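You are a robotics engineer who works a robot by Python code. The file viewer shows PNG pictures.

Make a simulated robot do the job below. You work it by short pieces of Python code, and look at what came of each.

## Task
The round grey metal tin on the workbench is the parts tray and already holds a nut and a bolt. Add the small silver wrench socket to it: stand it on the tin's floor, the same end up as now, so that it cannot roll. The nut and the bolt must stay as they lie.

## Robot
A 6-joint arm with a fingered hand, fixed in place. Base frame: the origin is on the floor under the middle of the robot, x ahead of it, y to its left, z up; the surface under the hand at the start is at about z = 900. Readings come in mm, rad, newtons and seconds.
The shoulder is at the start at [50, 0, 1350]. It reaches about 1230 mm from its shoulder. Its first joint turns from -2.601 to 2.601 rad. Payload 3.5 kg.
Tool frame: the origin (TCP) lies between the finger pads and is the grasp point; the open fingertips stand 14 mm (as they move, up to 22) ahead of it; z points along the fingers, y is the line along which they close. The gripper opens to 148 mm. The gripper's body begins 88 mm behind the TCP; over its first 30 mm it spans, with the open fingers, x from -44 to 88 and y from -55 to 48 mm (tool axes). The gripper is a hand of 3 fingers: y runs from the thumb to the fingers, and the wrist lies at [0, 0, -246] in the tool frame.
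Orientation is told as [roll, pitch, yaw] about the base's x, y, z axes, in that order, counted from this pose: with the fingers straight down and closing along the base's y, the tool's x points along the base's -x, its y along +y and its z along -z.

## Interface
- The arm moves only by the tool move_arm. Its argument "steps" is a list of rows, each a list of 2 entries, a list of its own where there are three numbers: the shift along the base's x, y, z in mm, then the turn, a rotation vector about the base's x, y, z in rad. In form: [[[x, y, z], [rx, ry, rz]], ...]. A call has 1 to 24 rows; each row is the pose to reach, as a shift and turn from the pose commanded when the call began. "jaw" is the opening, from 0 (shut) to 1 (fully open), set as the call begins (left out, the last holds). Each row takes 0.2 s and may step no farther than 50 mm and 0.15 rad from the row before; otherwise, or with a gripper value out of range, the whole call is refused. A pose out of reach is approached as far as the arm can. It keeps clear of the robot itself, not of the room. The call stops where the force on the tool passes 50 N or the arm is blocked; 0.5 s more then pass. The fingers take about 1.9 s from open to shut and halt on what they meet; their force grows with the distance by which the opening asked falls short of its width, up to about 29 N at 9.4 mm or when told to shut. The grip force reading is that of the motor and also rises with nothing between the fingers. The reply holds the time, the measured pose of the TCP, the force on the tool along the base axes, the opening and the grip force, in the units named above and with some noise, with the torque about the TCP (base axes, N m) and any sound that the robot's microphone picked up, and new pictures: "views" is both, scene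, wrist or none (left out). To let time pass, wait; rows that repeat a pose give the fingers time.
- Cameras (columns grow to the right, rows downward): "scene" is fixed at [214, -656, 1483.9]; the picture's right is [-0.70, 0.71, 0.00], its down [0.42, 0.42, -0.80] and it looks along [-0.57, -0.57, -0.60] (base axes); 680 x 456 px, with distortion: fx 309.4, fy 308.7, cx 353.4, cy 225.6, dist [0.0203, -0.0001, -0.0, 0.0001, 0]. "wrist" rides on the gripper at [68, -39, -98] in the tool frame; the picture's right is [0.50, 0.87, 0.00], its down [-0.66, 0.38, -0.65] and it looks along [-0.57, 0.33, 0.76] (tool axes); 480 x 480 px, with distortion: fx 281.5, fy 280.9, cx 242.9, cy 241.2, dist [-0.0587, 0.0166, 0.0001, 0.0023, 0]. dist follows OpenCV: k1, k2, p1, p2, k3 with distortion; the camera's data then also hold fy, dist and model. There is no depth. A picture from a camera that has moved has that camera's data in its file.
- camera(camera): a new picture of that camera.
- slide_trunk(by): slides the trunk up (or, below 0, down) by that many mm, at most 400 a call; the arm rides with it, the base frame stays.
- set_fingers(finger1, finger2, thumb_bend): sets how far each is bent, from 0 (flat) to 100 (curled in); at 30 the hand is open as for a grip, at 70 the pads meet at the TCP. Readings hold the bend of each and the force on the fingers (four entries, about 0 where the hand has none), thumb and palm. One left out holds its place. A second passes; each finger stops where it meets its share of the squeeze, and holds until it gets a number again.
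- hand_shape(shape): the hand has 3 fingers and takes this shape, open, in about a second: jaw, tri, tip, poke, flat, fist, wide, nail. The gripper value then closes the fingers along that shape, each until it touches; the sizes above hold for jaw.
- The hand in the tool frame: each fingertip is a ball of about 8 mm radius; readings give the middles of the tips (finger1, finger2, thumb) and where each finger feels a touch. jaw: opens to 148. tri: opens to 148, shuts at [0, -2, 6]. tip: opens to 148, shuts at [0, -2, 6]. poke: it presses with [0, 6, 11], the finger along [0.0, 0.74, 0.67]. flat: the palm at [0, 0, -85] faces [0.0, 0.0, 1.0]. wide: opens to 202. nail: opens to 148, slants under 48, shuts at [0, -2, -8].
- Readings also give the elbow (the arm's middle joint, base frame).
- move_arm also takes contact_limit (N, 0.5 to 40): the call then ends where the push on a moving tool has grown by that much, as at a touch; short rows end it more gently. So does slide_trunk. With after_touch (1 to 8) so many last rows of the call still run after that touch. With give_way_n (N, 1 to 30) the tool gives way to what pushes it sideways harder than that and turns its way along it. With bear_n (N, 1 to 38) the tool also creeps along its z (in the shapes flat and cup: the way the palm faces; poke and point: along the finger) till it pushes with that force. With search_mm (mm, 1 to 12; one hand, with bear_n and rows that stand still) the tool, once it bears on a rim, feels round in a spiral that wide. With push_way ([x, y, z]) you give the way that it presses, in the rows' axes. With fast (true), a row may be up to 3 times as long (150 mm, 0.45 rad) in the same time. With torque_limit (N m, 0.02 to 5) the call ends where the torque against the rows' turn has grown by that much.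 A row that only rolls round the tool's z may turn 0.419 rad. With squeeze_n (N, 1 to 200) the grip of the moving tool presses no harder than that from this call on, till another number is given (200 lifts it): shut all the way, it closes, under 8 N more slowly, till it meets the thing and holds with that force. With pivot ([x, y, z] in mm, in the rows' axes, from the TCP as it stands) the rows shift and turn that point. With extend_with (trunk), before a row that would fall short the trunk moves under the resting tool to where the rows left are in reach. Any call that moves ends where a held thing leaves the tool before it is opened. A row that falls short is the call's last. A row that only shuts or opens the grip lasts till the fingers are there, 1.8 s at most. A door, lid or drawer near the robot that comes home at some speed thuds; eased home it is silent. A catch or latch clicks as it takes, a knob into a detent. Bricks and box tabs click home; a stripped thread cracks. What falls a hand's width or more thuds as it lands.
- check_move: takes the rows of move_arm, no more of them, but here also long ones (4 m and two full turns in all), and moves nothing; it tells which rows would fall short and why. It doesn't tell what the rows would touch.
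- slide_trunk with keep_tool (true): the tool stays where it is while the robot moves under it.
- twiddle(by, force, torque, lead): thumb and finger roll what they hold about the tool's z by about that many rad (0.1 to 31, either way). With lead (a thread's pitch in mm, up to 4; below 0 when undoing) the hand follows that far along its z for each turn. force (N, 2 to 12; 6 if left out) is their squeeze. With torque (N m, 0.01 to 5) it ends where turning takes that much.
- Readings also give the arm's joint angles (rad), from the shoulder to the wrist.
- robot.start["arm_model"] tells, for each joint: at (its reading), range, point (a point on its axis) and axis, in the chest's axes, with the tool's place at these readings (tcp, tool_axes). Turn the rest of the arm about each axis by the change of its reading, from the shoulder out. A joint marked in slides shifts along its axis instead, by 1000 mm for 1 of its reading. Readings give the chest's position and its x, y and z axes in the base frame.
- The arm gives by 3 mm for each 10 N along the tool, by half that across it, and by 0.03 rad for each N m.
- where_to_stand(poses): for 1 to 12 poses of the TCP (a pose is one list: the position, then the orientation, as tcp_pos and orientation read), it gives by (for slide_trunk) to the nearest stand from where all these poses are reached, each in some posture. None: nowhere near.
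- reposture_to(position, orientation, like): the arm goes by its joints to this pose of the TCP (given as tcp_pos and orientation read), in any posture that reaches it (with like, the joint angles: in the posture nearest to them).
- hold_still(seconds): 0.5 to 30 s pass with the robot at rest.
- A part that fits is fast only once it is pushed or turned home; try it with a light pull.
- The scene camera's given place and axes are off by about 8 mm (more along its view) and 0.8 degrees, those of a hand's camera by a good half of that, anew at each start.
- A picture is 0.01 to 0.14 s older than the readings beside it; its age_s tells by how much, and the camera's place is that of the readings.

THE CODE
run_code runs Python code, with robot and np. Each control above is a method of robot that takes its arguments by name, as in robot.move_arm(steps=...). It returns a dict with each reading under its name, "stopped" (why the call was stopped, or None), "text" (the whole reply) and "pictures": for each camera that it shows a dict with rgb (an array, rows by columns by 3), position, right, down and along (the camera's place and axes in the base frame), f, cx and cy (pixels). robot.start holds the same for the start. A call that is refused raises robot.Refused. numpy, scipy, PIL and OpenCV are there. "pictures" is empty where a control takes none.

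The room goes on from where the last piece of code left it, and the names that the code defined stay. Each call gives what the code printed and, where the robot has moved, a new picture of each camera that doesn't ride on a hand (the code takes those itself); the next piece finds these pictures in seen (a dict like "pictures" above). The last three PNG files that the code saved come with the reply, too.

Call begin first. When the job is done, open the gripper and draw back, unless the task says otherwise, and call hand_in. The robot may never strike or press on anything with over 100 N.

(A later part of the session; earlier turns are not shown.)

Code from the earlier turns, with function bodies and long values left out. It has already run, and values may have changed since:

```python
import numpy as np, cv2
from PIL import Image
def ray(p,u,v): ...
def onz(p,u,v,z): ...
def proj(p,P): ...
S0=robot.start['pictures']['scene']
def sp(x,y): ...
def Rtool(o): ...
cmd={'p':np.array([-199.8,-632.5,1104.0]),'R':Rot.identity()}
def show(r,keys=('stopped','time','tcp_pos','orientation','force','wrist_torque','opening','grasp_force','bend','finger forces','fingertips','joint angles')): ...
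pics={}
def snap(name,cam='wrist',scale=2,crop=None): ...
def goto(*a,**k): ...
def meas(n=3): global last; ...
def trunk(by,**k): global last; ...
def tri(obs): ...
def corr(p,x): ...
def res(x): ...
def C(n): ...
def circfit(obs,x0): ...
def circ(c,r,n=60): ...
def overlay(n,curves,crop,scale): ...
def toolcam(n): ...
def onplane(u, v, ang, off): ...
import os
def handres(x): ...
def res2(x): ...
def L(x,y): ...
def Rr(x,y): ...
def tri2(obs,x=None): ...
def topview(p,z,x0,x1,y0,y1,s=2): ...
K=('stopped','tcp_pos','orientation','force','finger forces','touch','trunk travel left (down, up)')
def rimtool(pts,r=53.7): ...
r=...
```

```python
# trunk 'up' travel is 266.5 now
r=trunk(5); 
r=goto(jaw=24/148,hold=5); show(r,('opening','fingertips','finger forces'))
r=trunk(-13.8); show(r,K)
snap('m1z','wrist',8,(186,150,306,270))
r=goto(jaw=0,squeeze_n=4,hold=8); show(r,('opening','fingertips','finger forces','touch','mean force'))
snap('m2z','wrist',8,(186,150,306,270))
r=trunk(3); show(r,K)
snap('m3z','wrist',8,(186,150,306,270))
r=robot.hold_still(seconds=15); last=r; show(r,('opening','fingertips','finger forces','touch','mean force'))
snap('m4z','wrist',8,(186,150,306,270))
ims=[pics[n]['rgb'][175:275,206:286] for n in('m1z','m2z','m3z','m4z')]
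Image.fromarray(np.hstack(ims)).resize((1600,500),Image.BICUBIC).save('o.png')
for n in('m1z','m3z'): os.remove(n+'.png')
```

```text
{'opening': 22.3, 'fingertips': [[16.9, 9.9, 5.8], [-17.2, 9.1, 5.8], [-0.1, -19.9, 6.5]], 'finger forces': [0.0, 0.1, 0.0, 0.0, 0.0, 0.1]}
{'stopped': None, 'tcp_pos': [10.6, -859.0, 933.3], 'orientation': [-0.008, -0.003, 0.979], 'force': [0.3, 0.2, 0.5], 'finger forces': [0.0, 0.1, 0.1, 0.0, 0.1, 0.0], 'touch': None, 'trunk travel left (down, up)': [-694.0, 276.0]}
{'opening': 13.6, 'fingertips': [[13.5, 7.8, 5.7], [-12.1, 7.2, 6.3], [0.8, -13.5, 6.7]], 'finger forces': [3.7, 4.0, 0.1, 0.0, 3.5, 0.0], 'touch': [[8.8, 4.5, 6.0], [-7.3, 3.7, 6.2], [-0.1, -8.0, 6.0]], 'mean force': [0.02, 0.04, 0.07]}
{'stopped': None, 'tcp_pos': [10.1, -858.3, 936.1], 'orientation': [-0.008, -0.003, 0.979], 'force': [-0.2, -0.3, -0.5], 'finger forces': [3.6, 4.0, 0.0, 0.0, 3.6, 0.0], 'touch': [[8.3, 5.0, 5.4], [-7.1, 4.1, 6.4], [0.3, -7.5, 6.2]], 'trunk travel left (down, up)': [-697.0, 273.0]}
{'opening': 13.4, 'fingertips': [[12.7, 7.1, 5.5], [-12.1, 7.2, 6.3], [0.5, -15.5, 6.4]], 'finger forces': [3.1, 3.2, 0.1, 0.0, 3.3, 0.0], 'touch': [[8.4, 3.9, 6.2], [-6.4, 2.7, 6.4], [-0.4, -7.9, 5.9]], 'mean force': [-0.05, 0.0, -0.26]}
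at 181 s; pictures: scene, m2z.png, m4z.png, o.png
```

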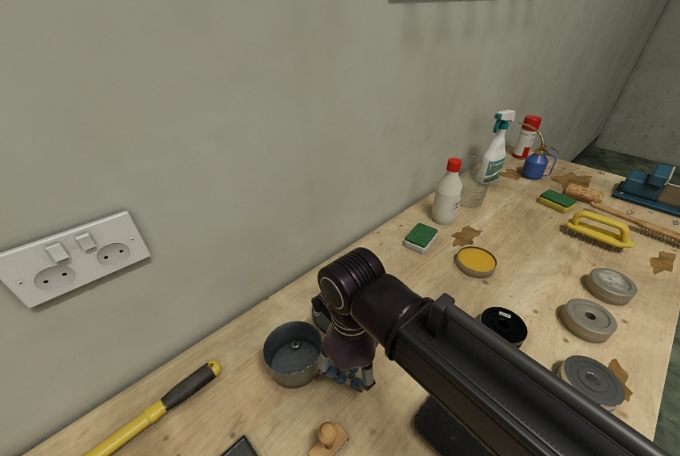

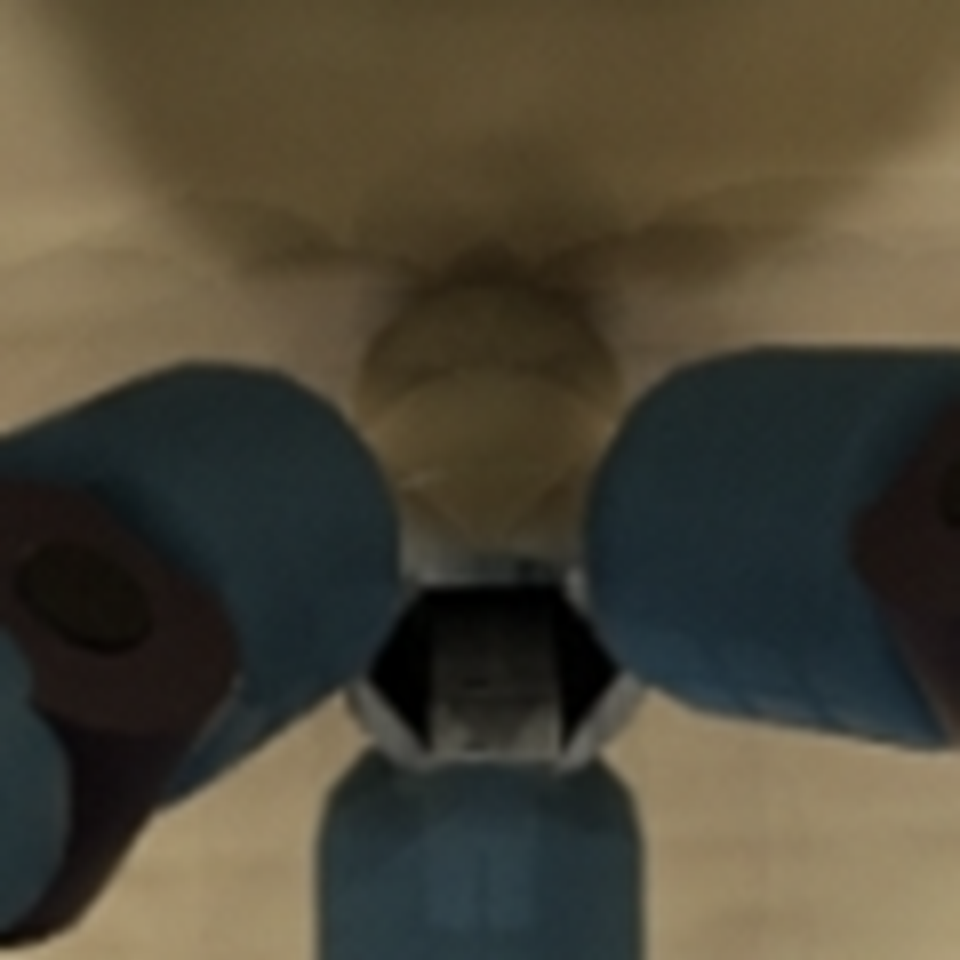

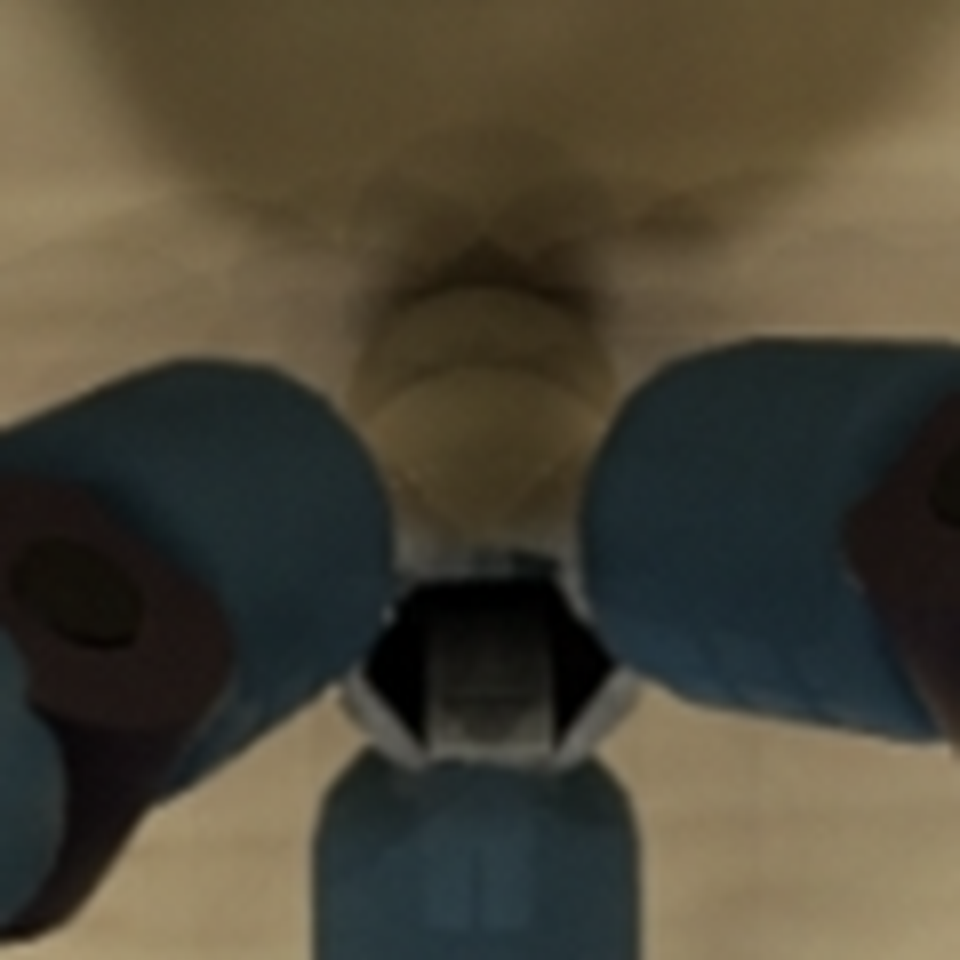

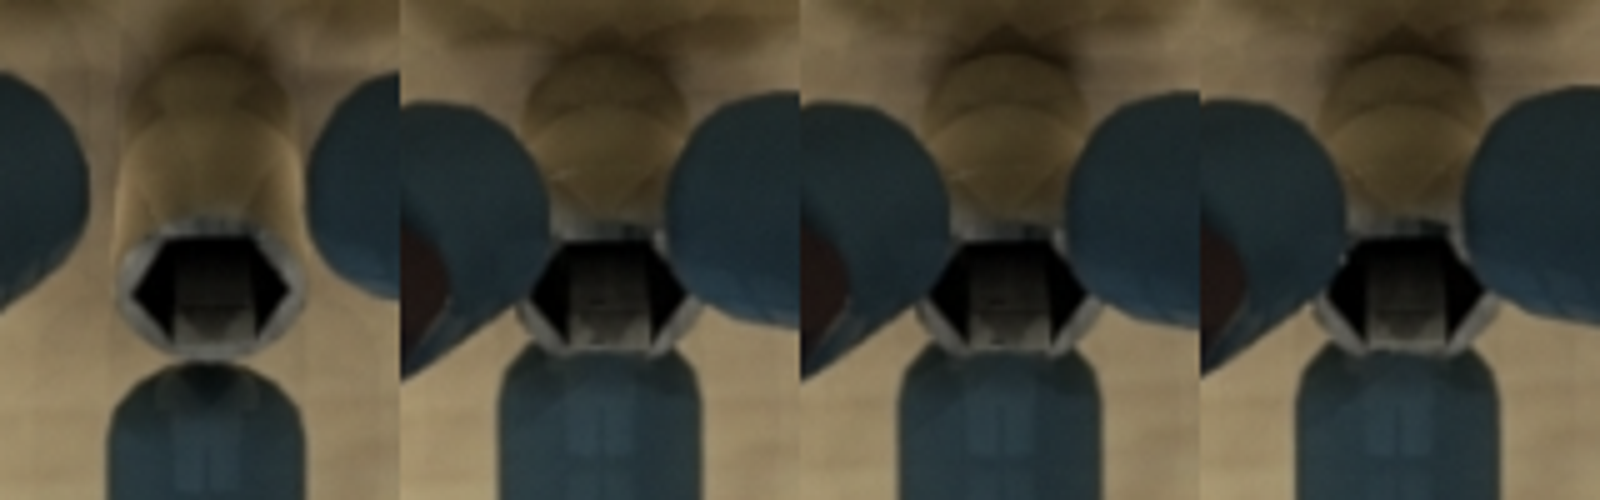

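```python
r=robot.hold_still(seconds=20); last=r; show(r,('opening','fingertips','finger forces','touch','mean force'))
snap('m5z','wrist',8,(186,150,306,270))
tr=272.7
r=trunk(-1.5); tr+=1.5
for i in range(8):
    r=robot.hold_still(seconds=1); last=r; print(tr,end=' '); show(r,('mean force','finger forces','trunk travel left (down, up)'))
    if r['mean force'][2]>0.4: break
    r=trunk(-0.5); tr+=0.5
r=trunk(4); tr-=4; show(r,K)
snap('m6z','wrist',8,(186,150,306,270))
ims=[pics[n]['rgb'][175:275,206:286] for n in('m3z','m4z','m5z','m6z')]
Image.fromarray(np.hstack(ims)).resize((1600,500),Image.BICUBIC).save('o.png')
for n in('m5z','m6z'): os.remove(n+'.png')
```

```text
{'opening': 13.3, 'fingertips': [[13.2, 7.5, 5.1], [-12.9, 6.6, 6.0], [-0.5, -13.9, 5.4]], 'finger forces': [3.5, 3.6, 0.0, 0.1, 3.7, 0.0], 'touch': [[7.6, 3.8, 5.7], [-7.3, 3.1, 5.9], [0.0, -7.6, 6.3]], 'mean force': [-0.01, 0.0, -0.26]}
274.2 {'mean force': [0.07, 0.07, -0.19], 'finger forces': [3.6, 3.7, 0.1, 0.1, 3.5, 0.1], 'trunk travel left (down, up)': [-696.0, 274.0]}
274.7 {'mean force': [-0.06, -0.28, -0.25], 'finger forces': [3.2, 3.5, 0.1, 0.1, 3.1, 0.1], 'trunk travel left (down, up)': [-695.0, 275.0]}
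275.2 {'mean force': [-0.16, 0.23, -0.39], 'finger forces': [3.1, 3.0, 0.1, 0.0, 2.5, 0.0], 'trunk travel left (down, up)': [-695.0, 275.0]}
275.7 {'mean force': [-0.23, -0.03, -0.28], 'finger forces': [3.0, 2.8, 0.0, 0.0, 2.7, 0.1], 'trunk travel left (down, up)': [-694.0, 276.0]}
276.2 {'mean force': [-0.05, -0.09, 0.55], 'finger forces': [3.1, 2.7, 0.0, 0.1, 2.7, 0.0], 'trunk travel left (down, up)': [-694.0, 276.0]}
{'stopped': None, 'tcp_pos': [11.1, -858.3, 936.9], 'orientation': [-0.008, -0.003, 0.979], 'force': [-0.5, -0.4, 0.7], 'finger forces': [3.0, 2.9, 0.1, 0.0, 2.8, 0.0], 'touch': [[7.3, 4.6, 5.3], [-7.3, 3.8, 5.3], [-0.1, -7.9, 5.4]], 'trunk travel left (down, up)': [-698.0, 272.0]}
at 209 s; pictures: scene, o.png
```

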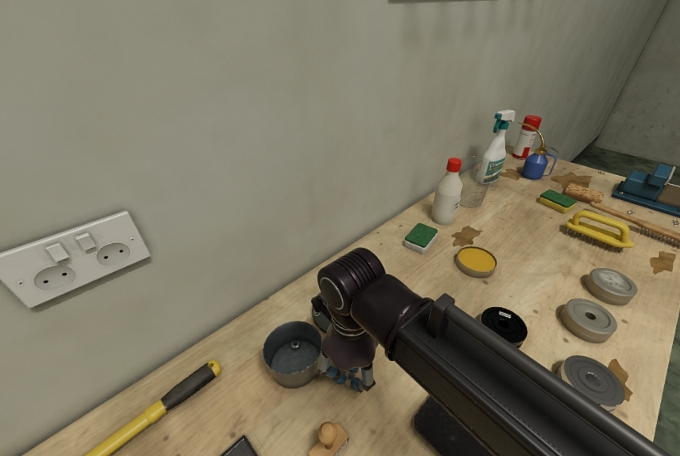

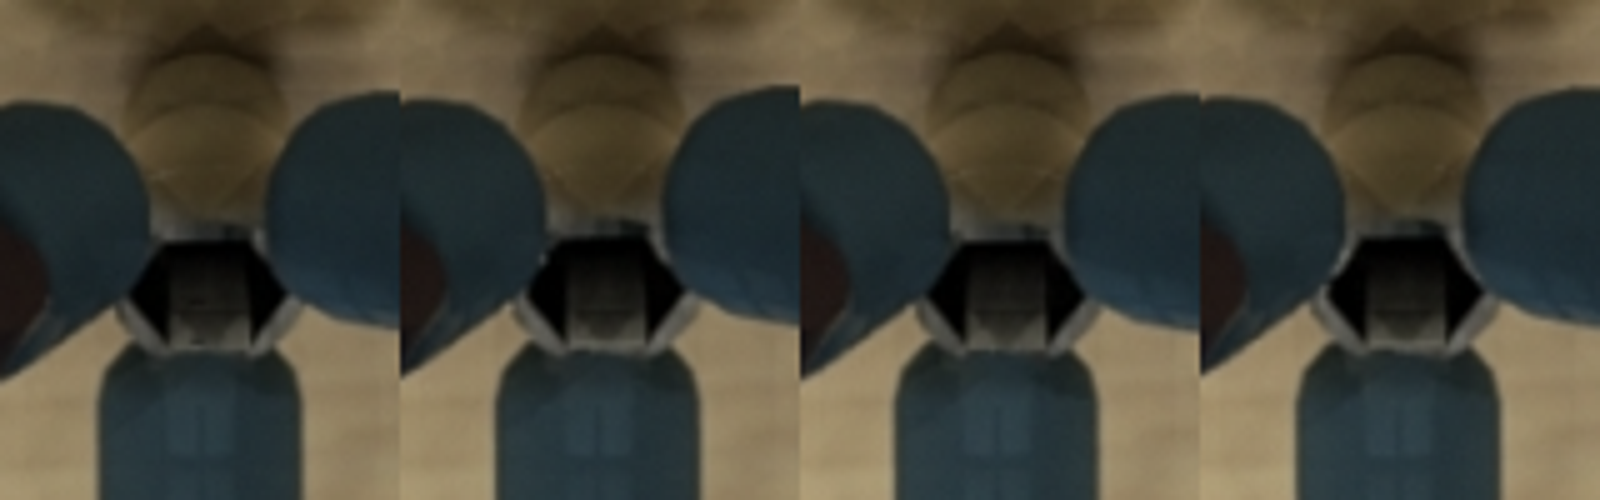

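```python
r=trunk(10); tr-=10
r=trunk(60); tr-=60; show(r,K)
r=goto([57.5,-965.1,cmd['p'][2]],step=10,hold=2); show(r,K)
snap('n1')
assert min(r['finger forces'][i] for i in (0,1,4))>1.5
r=trunk(-(266-tr),contact_limit=1.5); show(r,K)
if not r['stopped']: tr=266
snap('n2')
```

```text
{'stopped': None, 'tcp_pos': [9.0, -859.0, 1007.3], 'orientation': [-0.008, -0.003, 0.979], 'force': [0.4, 0.0, 0.5], 'finger forces': [3.1, 2.8, 0.1, 0.0, 2.7, 0.0], 'touch': [[8.5, 3.6, 5.5], [-7.1, 3.4, 6.2], [0.1, -8.0, 6.5]], 'trunk travel left (down, up)': [-768.0, 202.0]}
{'stopped': None, 'tcp_pos': [56.3, -964.4, 1008.1], 'orientation': [-0.008, -0.003, 0.979], 'force': [-0.8, 1.1, -0.4], 'finger forces': [3.0, 2.8, 0.1, 0.0, 2.8, 0.0], 'touch': [[8.6, 3.9, 5.7], [-6.9, 4.3, 6.0], [-0.2, -8.1, 6.6]], 'trunk travel left (down, up)': [-768.0, 202.0]}
{'stopped': None, 'tcp_pos': [57.6, -964.7, 943.7], 'orientation': [-0.008, -0.003, 0.979], 'force': [0.9, -0.3, -1.0], 'finger forces': [3.0, 2.8, 0.1, 0.0, 2.8, 0.0], 'touch': [[8.1, 5.0, 5.1], [-7.3, 3.7, 6.2], [0.1, -8.3, 6.3]], 'trunk travel left (down, up)': [-704.0, 266.0]}
at 219 s; pictures: scene, n1.png, n2.png
```

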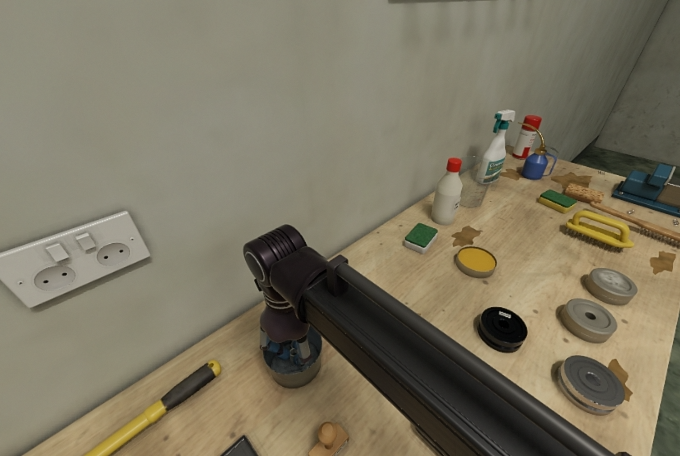

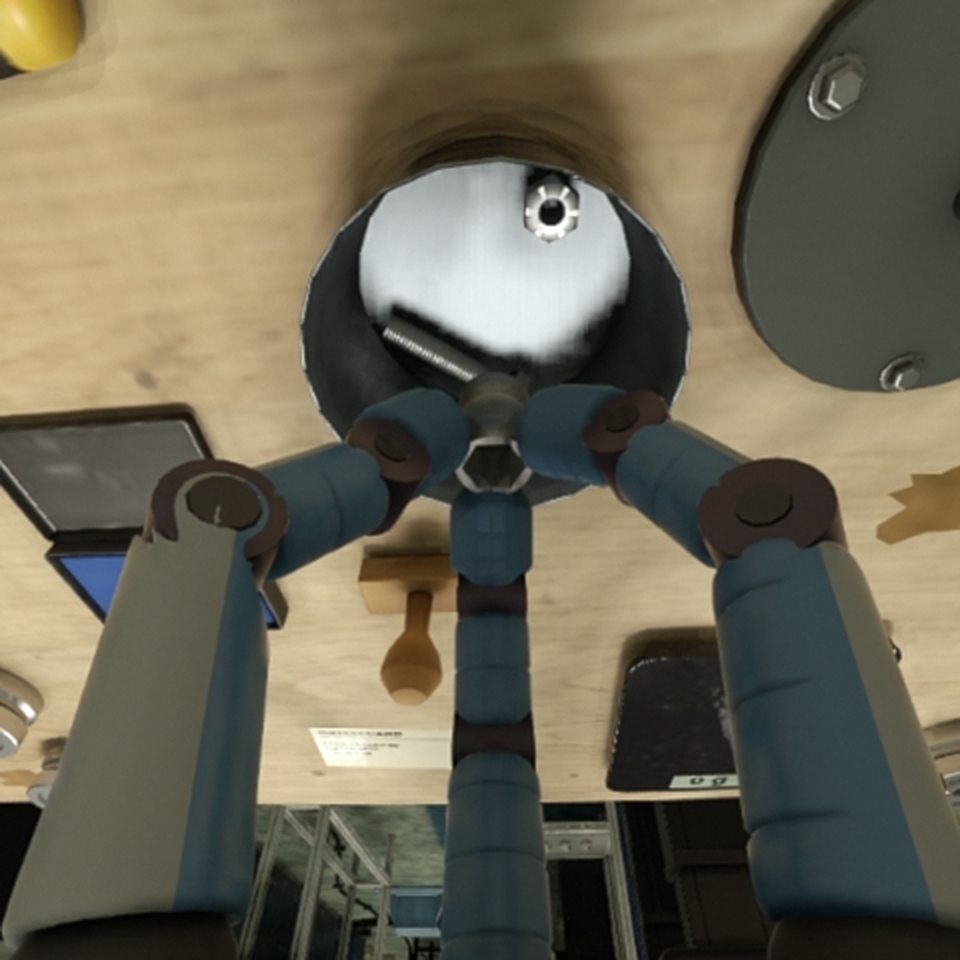

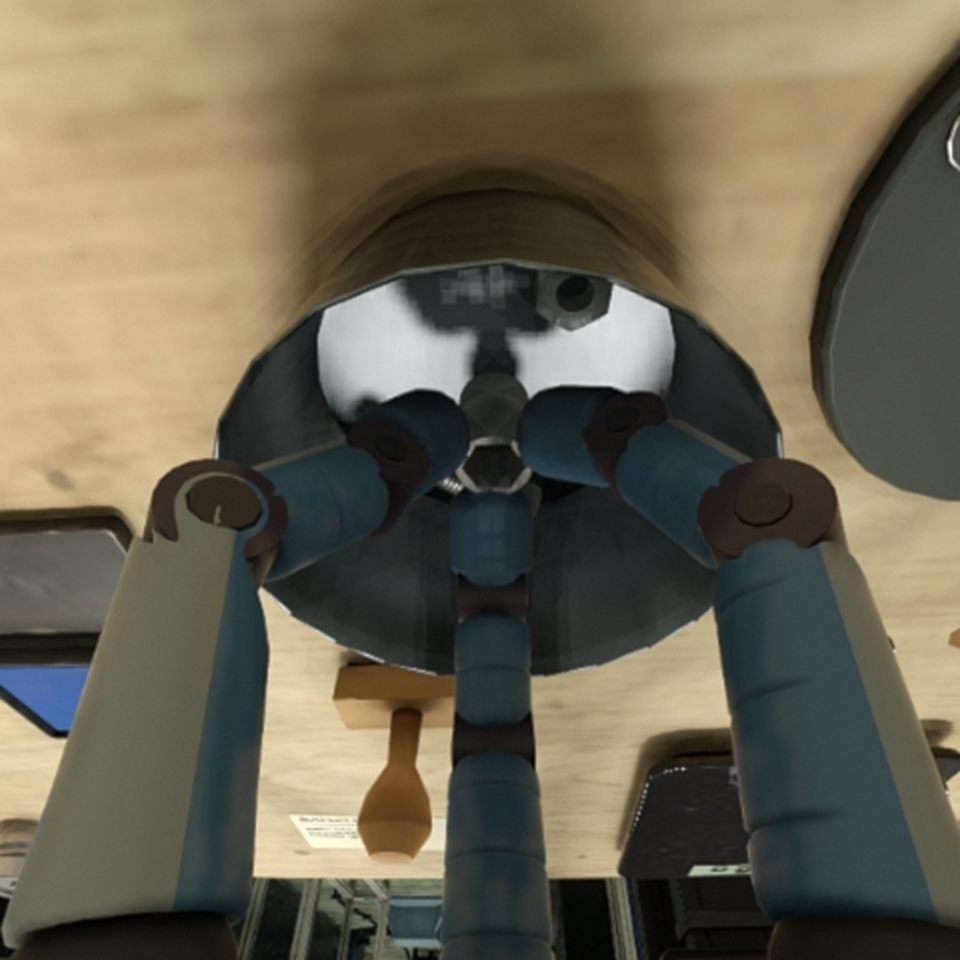

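```python
print(rimtool([(502,260),(402,271),(603,277),(312,312),(692,316),(250,361),(751,371),(216,428),(780,434),(297,622),(388,662),(604,664),(697,621),(450,675),(535,676)]))
r=trunk(-4); tr+=4
for i in range(14):
    r=robot.hold_still(seconds=1); last=r; print(tr,end=' '); show(r,('mean force','finger forces','wrist_torque'))
    f=r['mean force']
    if f[2]>0.35 or np.hypot(f[0],f[1])>0.65: break
    r=trunk(-0.5); tr+=0.5
r=robot.hold_still(seconds=2); last=r; show(r,('mean force','finger forces','wrist_torque','touch','trunk travel left (down, up)'))
snap('n3'); snap('n3z','wrist',8,(186,150,306,270))
```

```text
(array([ -0.5,   1.1, -13.8]), array([-0.1,  0.1, -0.5, -0.2, -0.2,  0.4, -0.1,  0.2,  0. ,  0.6, -0.6,
        0.4,  0.8, -0.6, -0.4]))
270 {'mean force': [0.33, -0.2, -0.35], 'finger forces': [2.9, 2.8, 0.1, 0.0, 2.8, 0.0], 'wrist_torque': [-0.01, 0.0, -0.02]}
270.5 {'mean force': [0.36, 0.14, -0.11], 'finger forces': [3.0, 2.8, 0.0, 0.0, 2.8, 0.0], 'wrist_torque': [0.03, 0.01, -0.03]}
271.0 {'mean force': [0.01, -0.09, -0.08], 'finger forces': [2.9, 3.3, 0.0, 0.1, 3.2, 0.0], 'wrist_torque': [0.02, -0.01, -0.02]}
271.5 {'mean force': [-0.07, 0.04, -0.28], 'finger forces': [3.4, 2.9, 0.0, 0.1, 3.3, 0.1], 'wrist_torque': [0.02, 0.03, 0.05]}
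272.0 {'mean force': [-0.25, -0.06, -0.33], 'finger forces': [3.4, 3.0, 0.0, 0.1, 3.3, 0.1], 'wrist_torque': [0.0, 0.01, 0.03]}
272.5 {'mean force': [0.01, -0.02, 1.59], 'finger forces': [3.5, 3.0, 0.0, 0.0, 3.6, 0.1], 'wrist_torque': [-0.02, 0.02, -0.02]}
{'mean force': [0.09, -0.25, 1.54], 'finger forces': [3.4, 2.9, 0.0, 0.0, 2.9, 0.1], 'wrist_torque': [0.03, 0.03, 0.01], 'touch': [[8.2, 4.8, 6.5], [-6.9, 4.4, 7.0], [0.1, -7.8, 5.8]], 'trunk travel left (down, up)': [-698.0, 272.0]}
at 231 s; pictures: scene, n3.png, n3z.png
```

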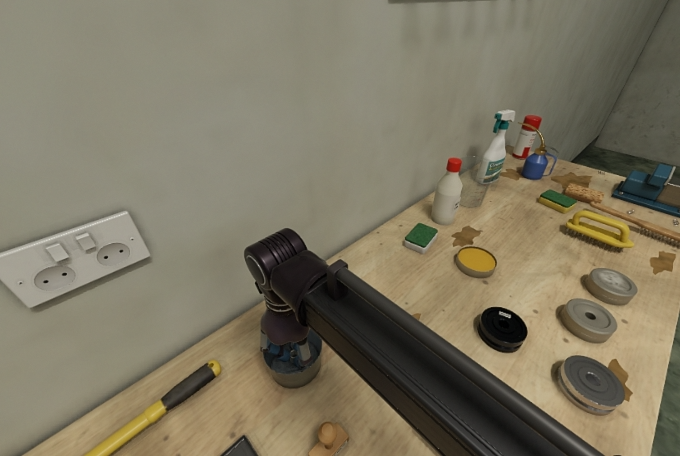

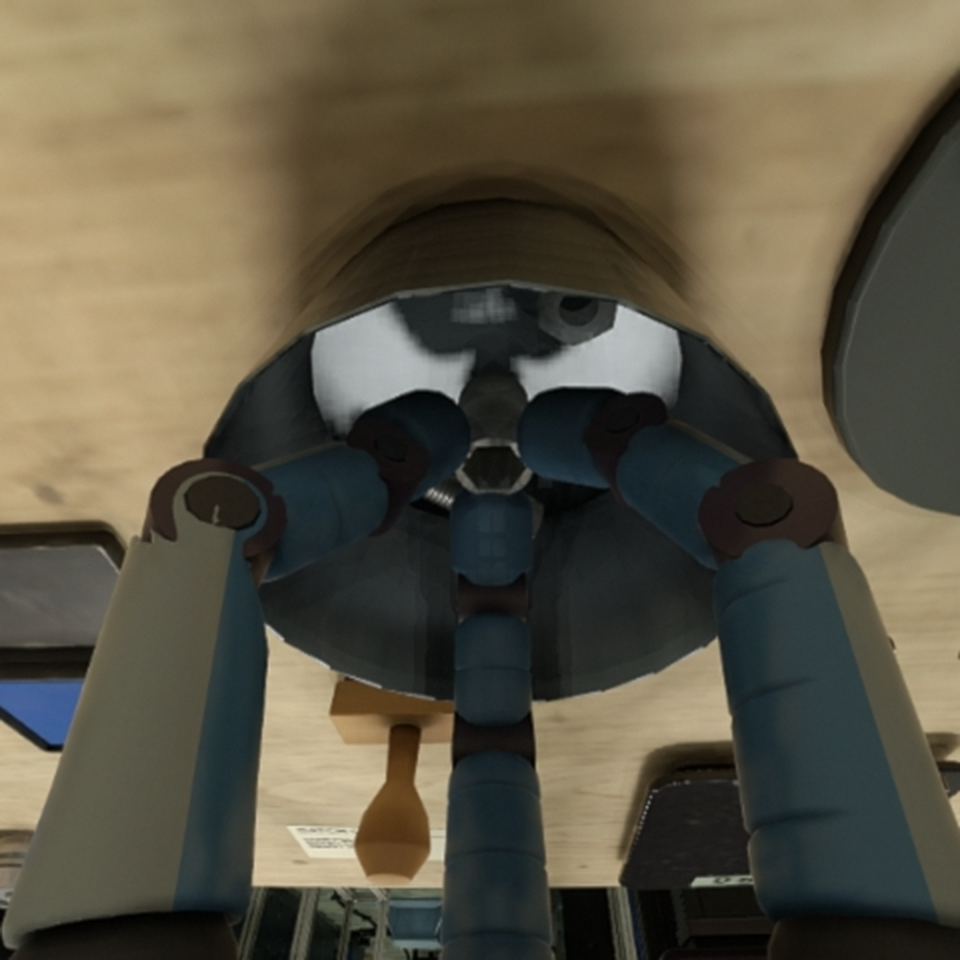

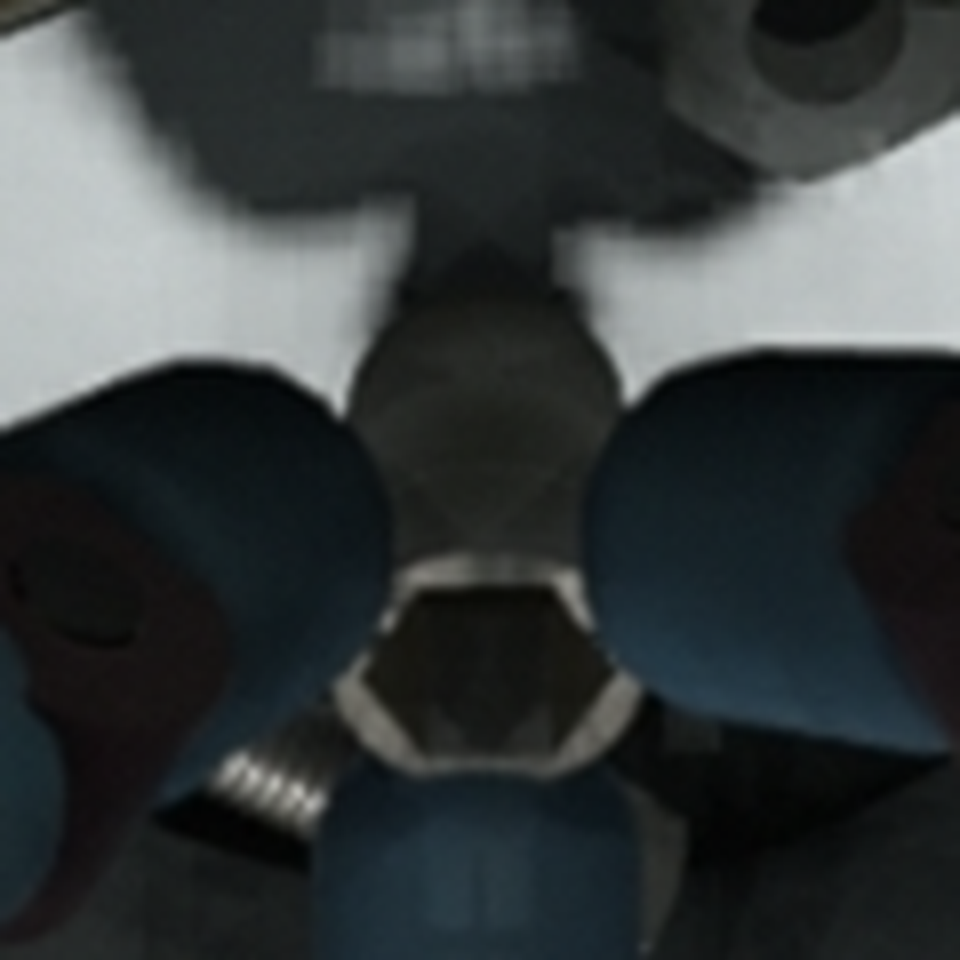

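```python
r=goto(jaw=18/148,hold=4); show(r,('stopped','opening','fingertips','finger forces','touch'))
r=robot.hold_still(seconds=1); last=r; show(r,('mean force','finger forces','wrist_torque','touch'))
snap('p1')
if max(r['finger forces'])<0.35:
    r=trunk(3); show(r,K); r=trunk(5); show(r,K)
    snap('p2')
```

```text
{'stopped': None, 'opening': 17.9, 'fingertips': [[15.7, 8.4, 5.9], [-13.9, 8.7, 6.3], [0.2, -16.8, 5.7]], 'finger forces': [0.0, 0.1, 0.0, 0.0, 0.0, 0.1], 'touch': None}
{'mean force': [-0.03, 0.11, 0.02], 'finger forces': [0.0, 0.1, 0.1, 0.0, 0.0, 0.0], 'wrist_torque': [-0.02, -0.01, -0.05], 'touch': None}
{'stopped': None, 'tcp_pos': [56.7, -963.8, 940.1], 'orientation': [-0.008, -0.003, 0.979], 'force': [-0.2, 0.5, 0.0], 'finger forces': [0.1, 0.0, 0.0, 0.0, 0.1, 0.1], 'touch': None, 'trunk travel left (down, up)': [-701.0, 269.0]}
{'stopped': None, 'tcp_pos': [57.2, -964.5, 943.8], 'orientation': [-0.008, -0.003, 0.979], 'force': [0.4, 0.4, -0.2], 'finger forces': [0.0, 0.0, 0.0, 0.0, 0.0, 0.1], 'touch': None, 'trunk travel left (down, up)': [-706.0, 264.0]}
at 234 s; pictures: scene, p1.png, p2.png
```

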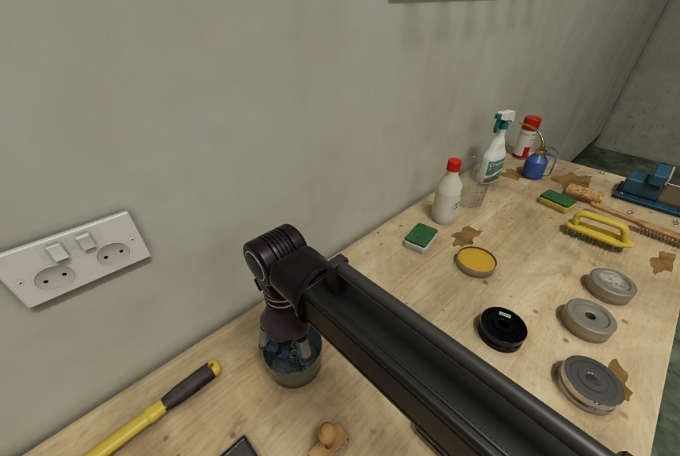

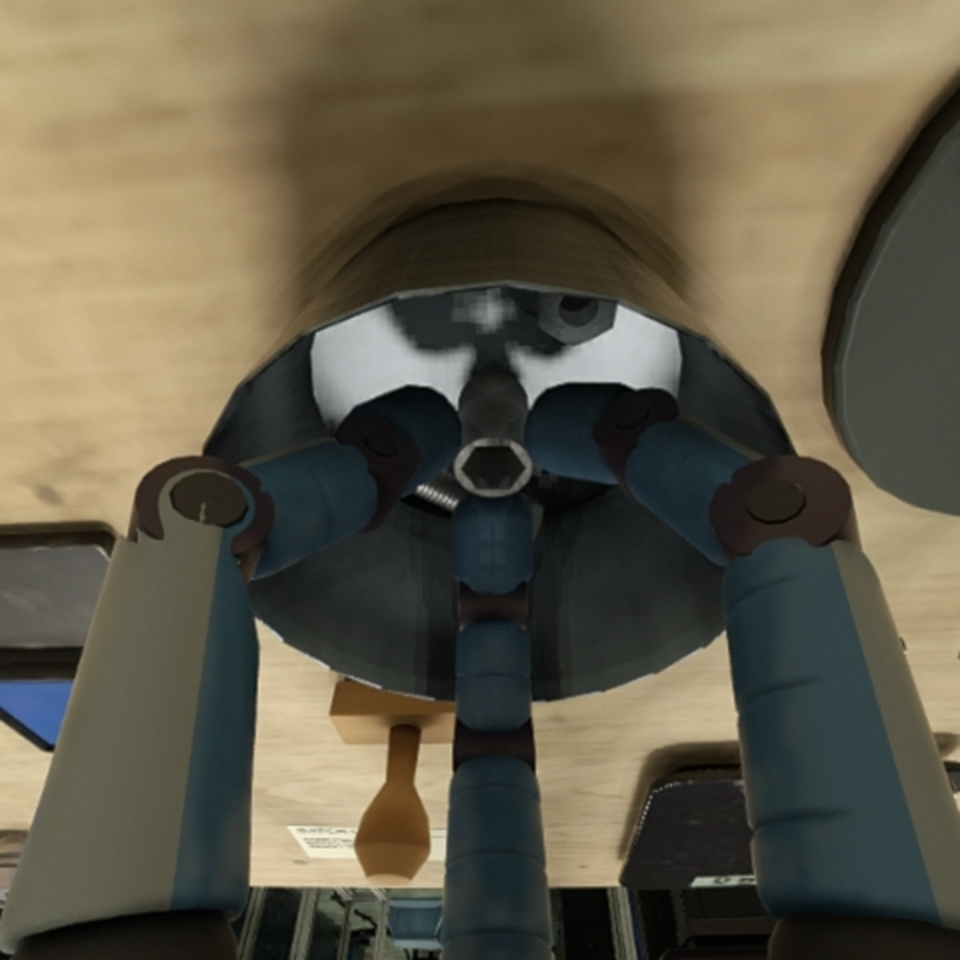

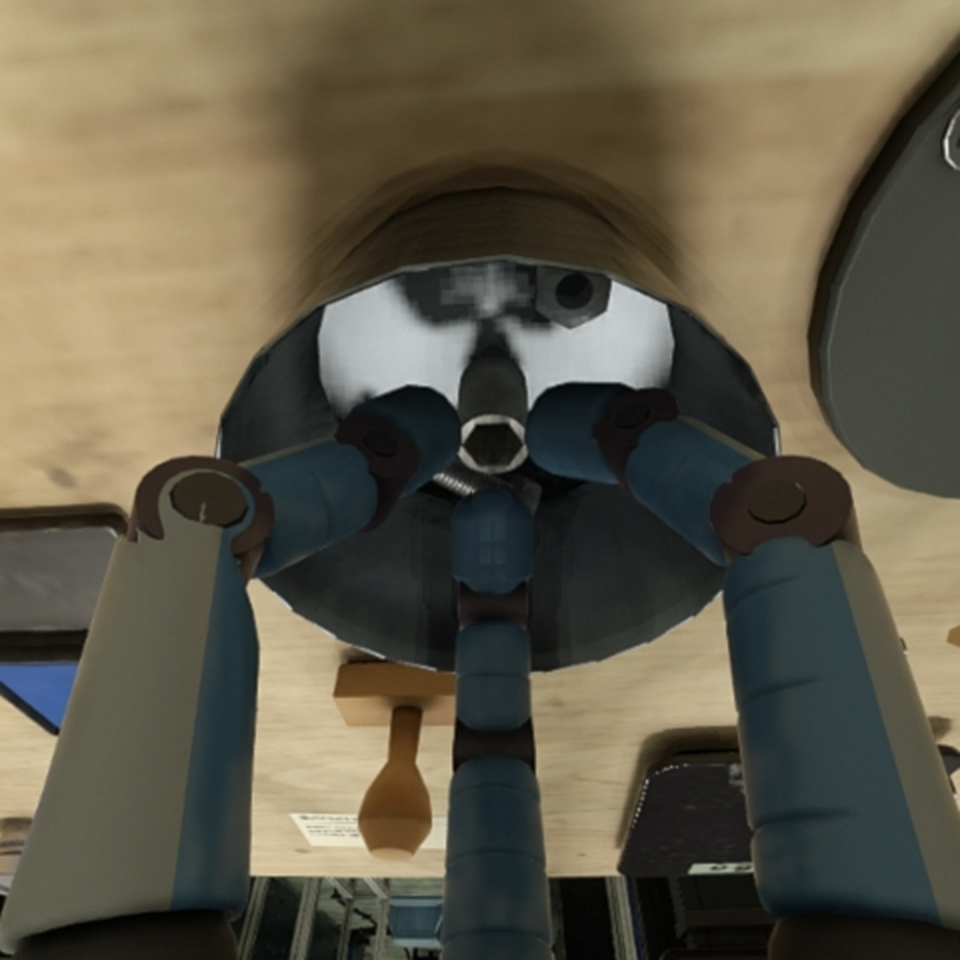

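```python
r=trunk(60); r=trunk(99.3); show(r,K)
r=goto([45,-975,cmd['p'][2]],[0,0,np.pi/2],jaw=1.0,hold=6); show(r)
r=robot.hold_still(seconds=3); last=r
snap('q1')
ims=[topview(C(n),906,-10,125,-1030,-895,5) for n in('a5','q1')]
Image.fromarray(np.hstack(ims)).save('o.png')
```

```text
{'stopped': None, 'tcp_pos': [57.5, -962.9, 1103.4], 'orientation': [-0.008, -0.003, 0.979], 'force': [0.1, -0.4, 0.5], 'finger forces': [0.0, 0.1, 0.0, 0.0, 0.1, 0.1], 'touch': None, 'trunk travel left (down, up)': [-865.0, 105.0]}
{'stopped': None, 'time': 239.8, 'tcp_pos': [43.6, -972.9, 1104.3], 'orientation': [-0.009, -0.001, 1.573], 'force': [0.1, -1.4, -0.5], 'wrist_torque': [0.01, 0.02, 0.03], 'opening': 148.3, 'grasp_force': 0.1, 'bend': [30.0, 29.0, 30.0], 'finger forces': [0.0, 0.0, 0.1, 0.0, 0.0, 0.0], 'fingertips': [[70.7, 41.1, 5.6], [-70.9, 41.0, 6.6], [0.5, -82.0, 6.1]], 'joint angles': [1.58, 0.0, 0.264, 0.272, 0.009, -1.573, 1.56]}
at 243 s; pictures: scene, q1.png, o.png
```

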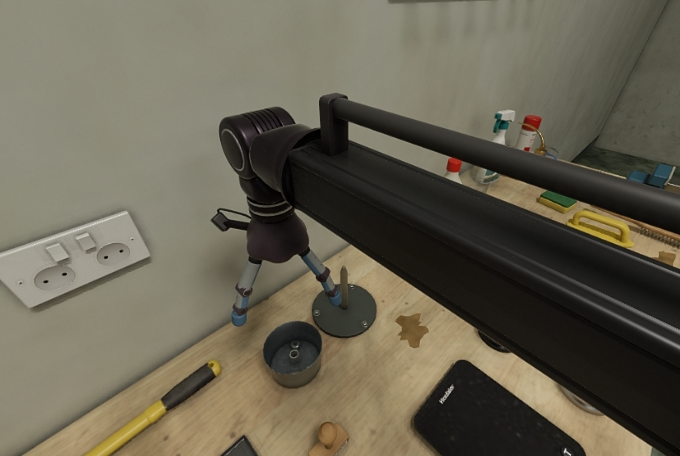

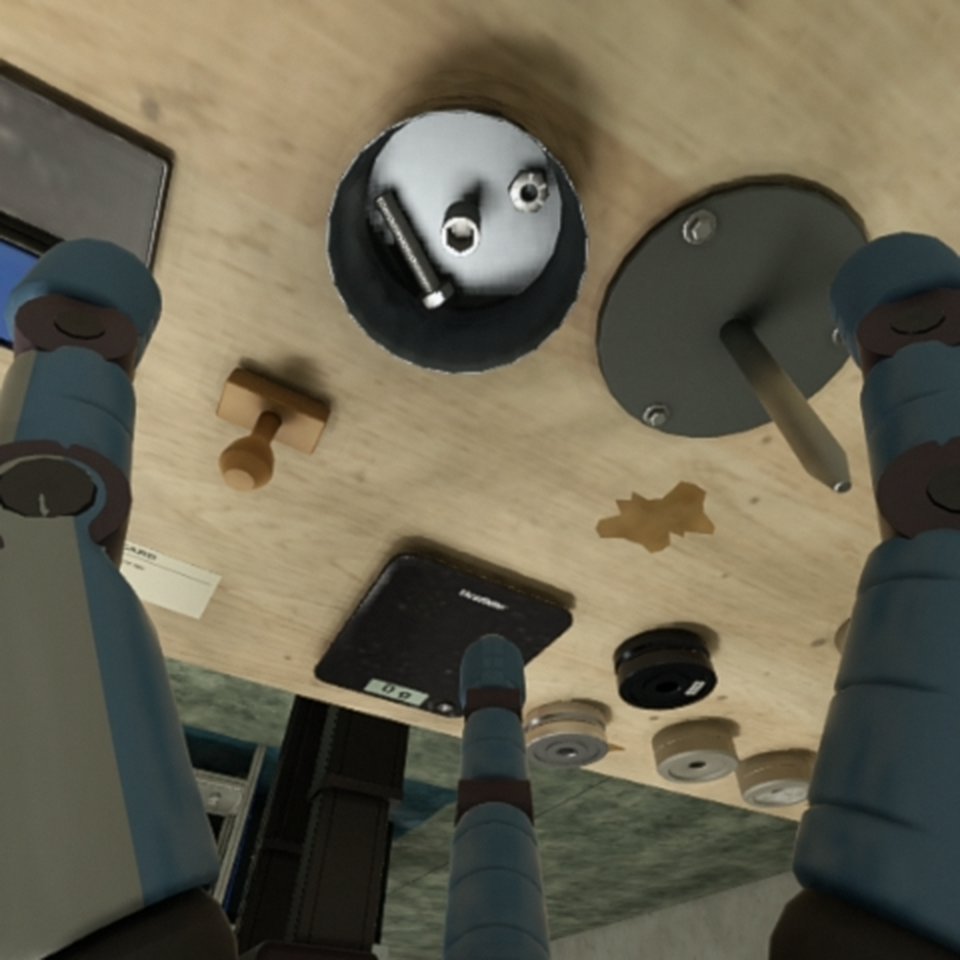

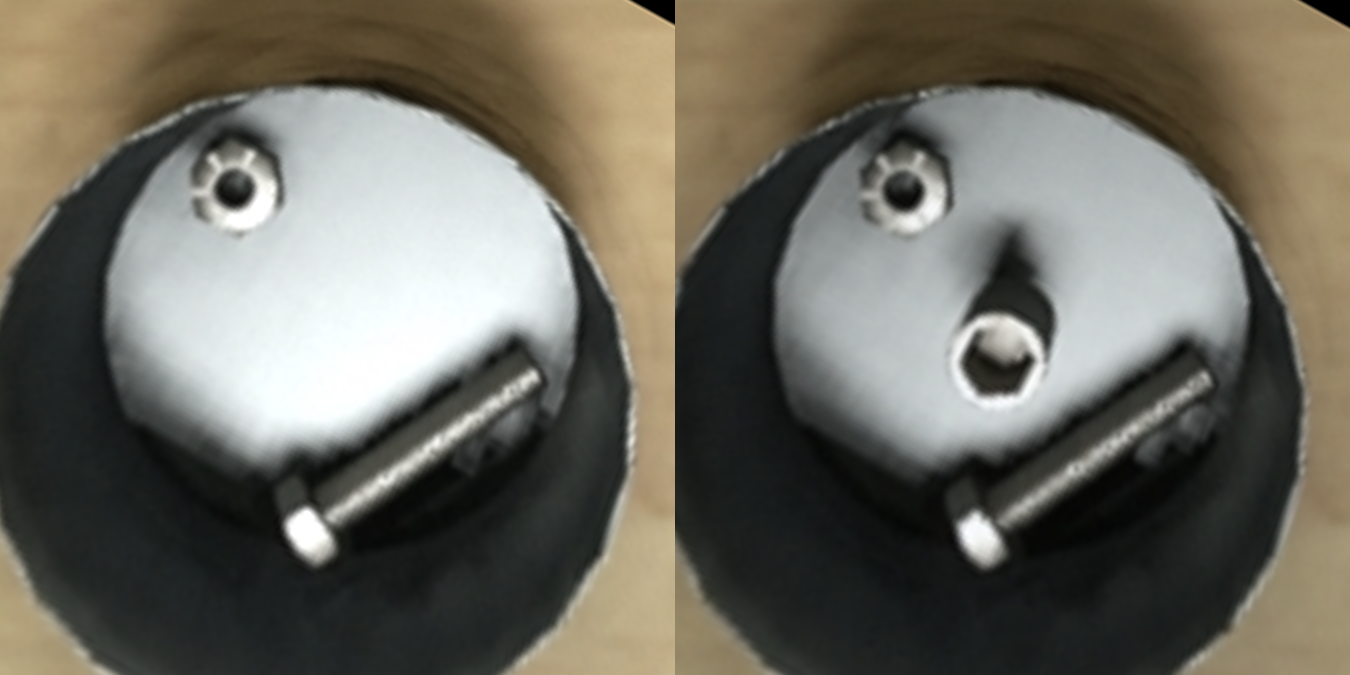

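```python
r=goto([20,-760,cmd['p'][2]],step=25); r=goto([-190,-650,cmd['p'][2]],step=25); show(r)
r=robot.hold_still(seconds=3); last=r
p=snap('s9','scene',7,(240,290,380,420))
Image.fromarray(np.vstack([S0['rgb'],p['rgb']])).resize((1020,1368),Image.BICUBIC).save('o.png')
```

```text
{'stopped': None, 'time': 247.8, 'tcp_pos': [-190.4, -648.6, 1104.9], 'orientation': [-0.011, -0.001, 1.573], 'force': [-0.4, 0.1, -0.7], 'wrist_torque': [-0.02, -0.03, -0.03], 'opening': 148.3, 'grasp_force': 0.0, 'bend': [30.0, 29.0, 30.0], 'finger forces': [0.0, 0.0, 0.0, 0.0, 0.0, 0.0], 'fingertips': [[70.7, 41.1, 5.6], [-70.9, 41.0, 6.6], [0.5, -82.0, 6.1]], 'joint angles': [1.929, 0.0, 0.122, 0.131, 0.009, -1.576, 1.211]}
at 251 s; pictures: scene, s9.png, o.png
```

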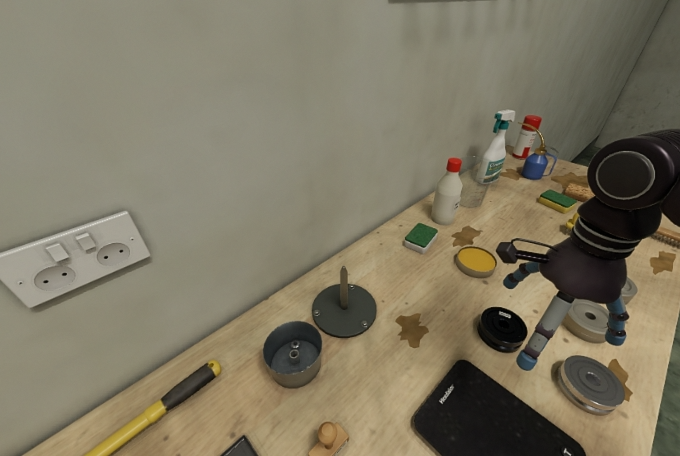

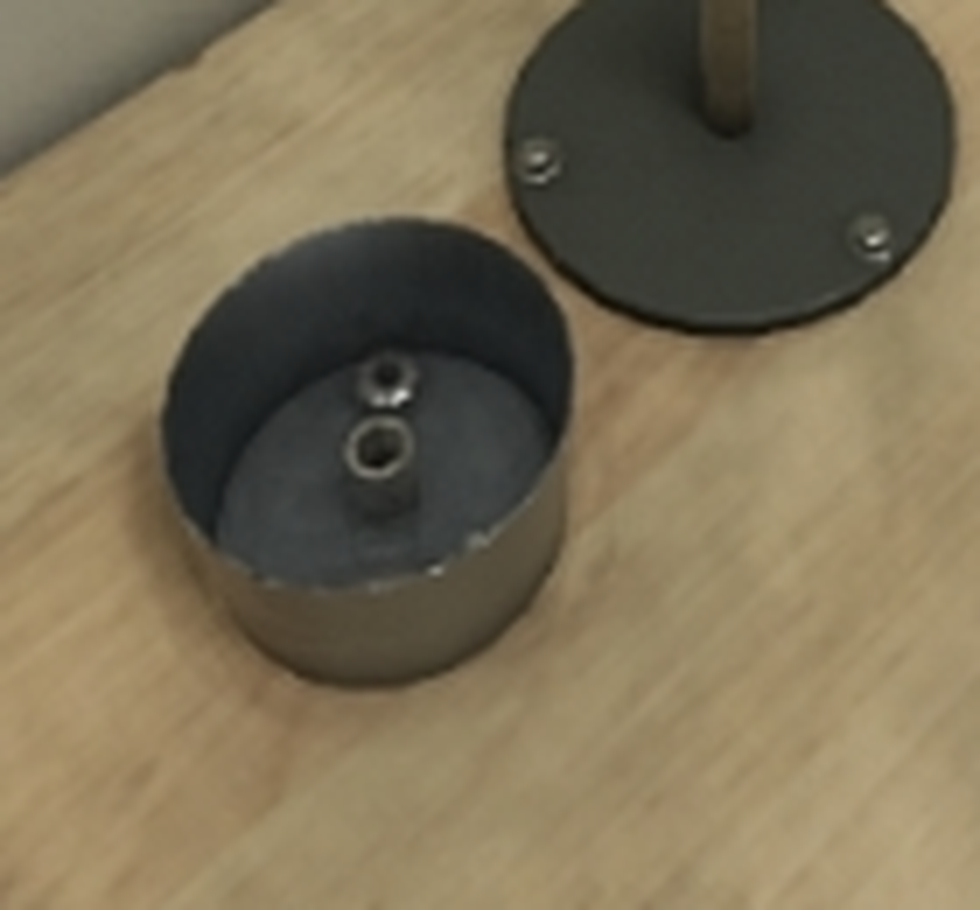

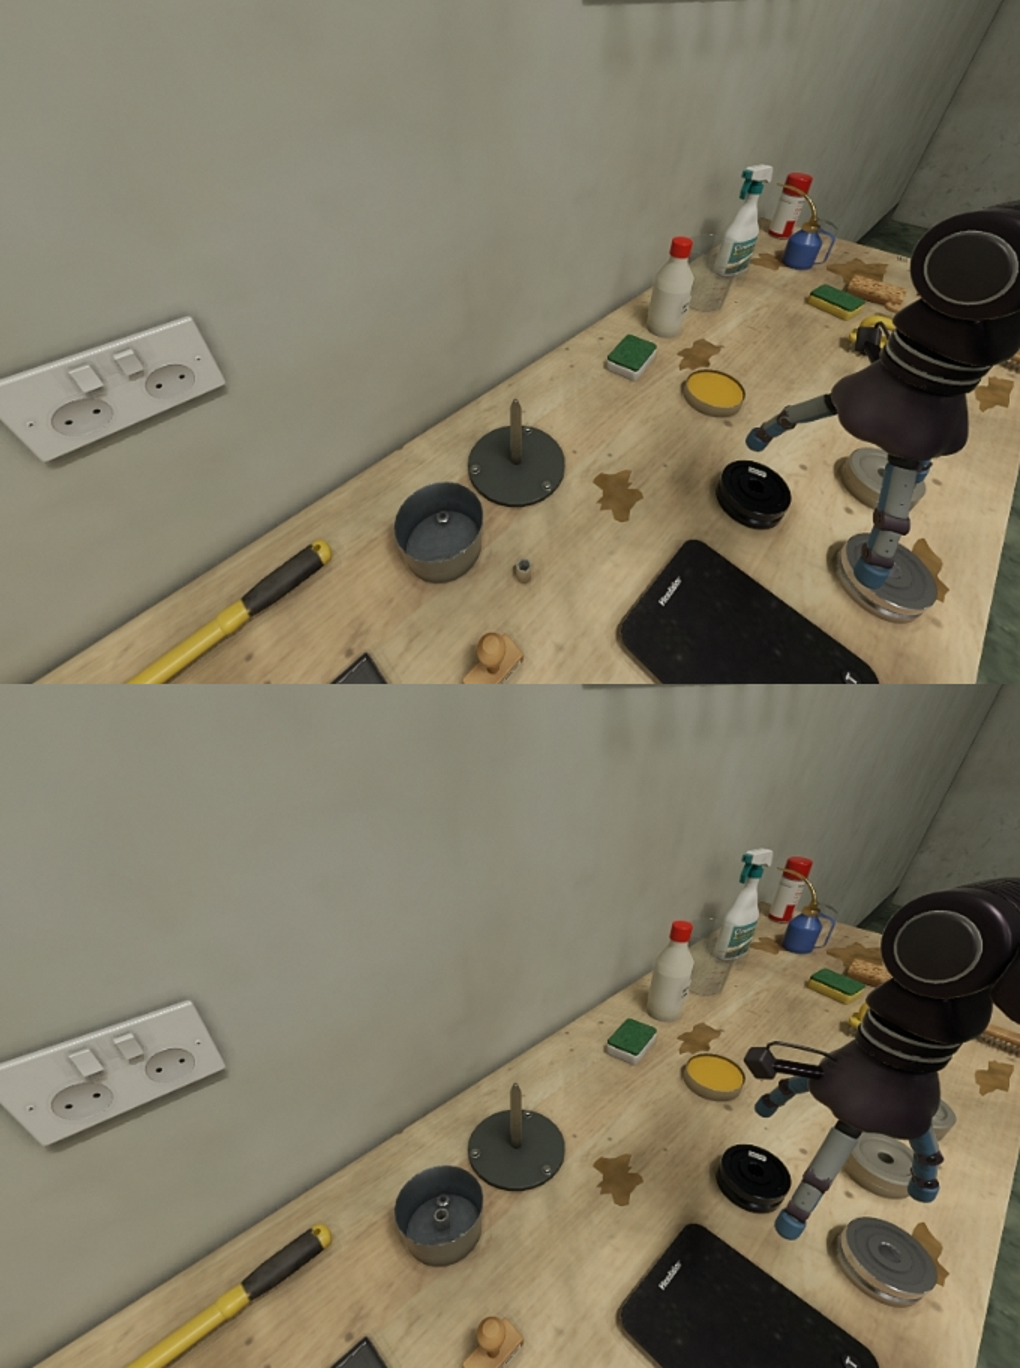

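Request:
hand_in()

```text
Handed in.
```

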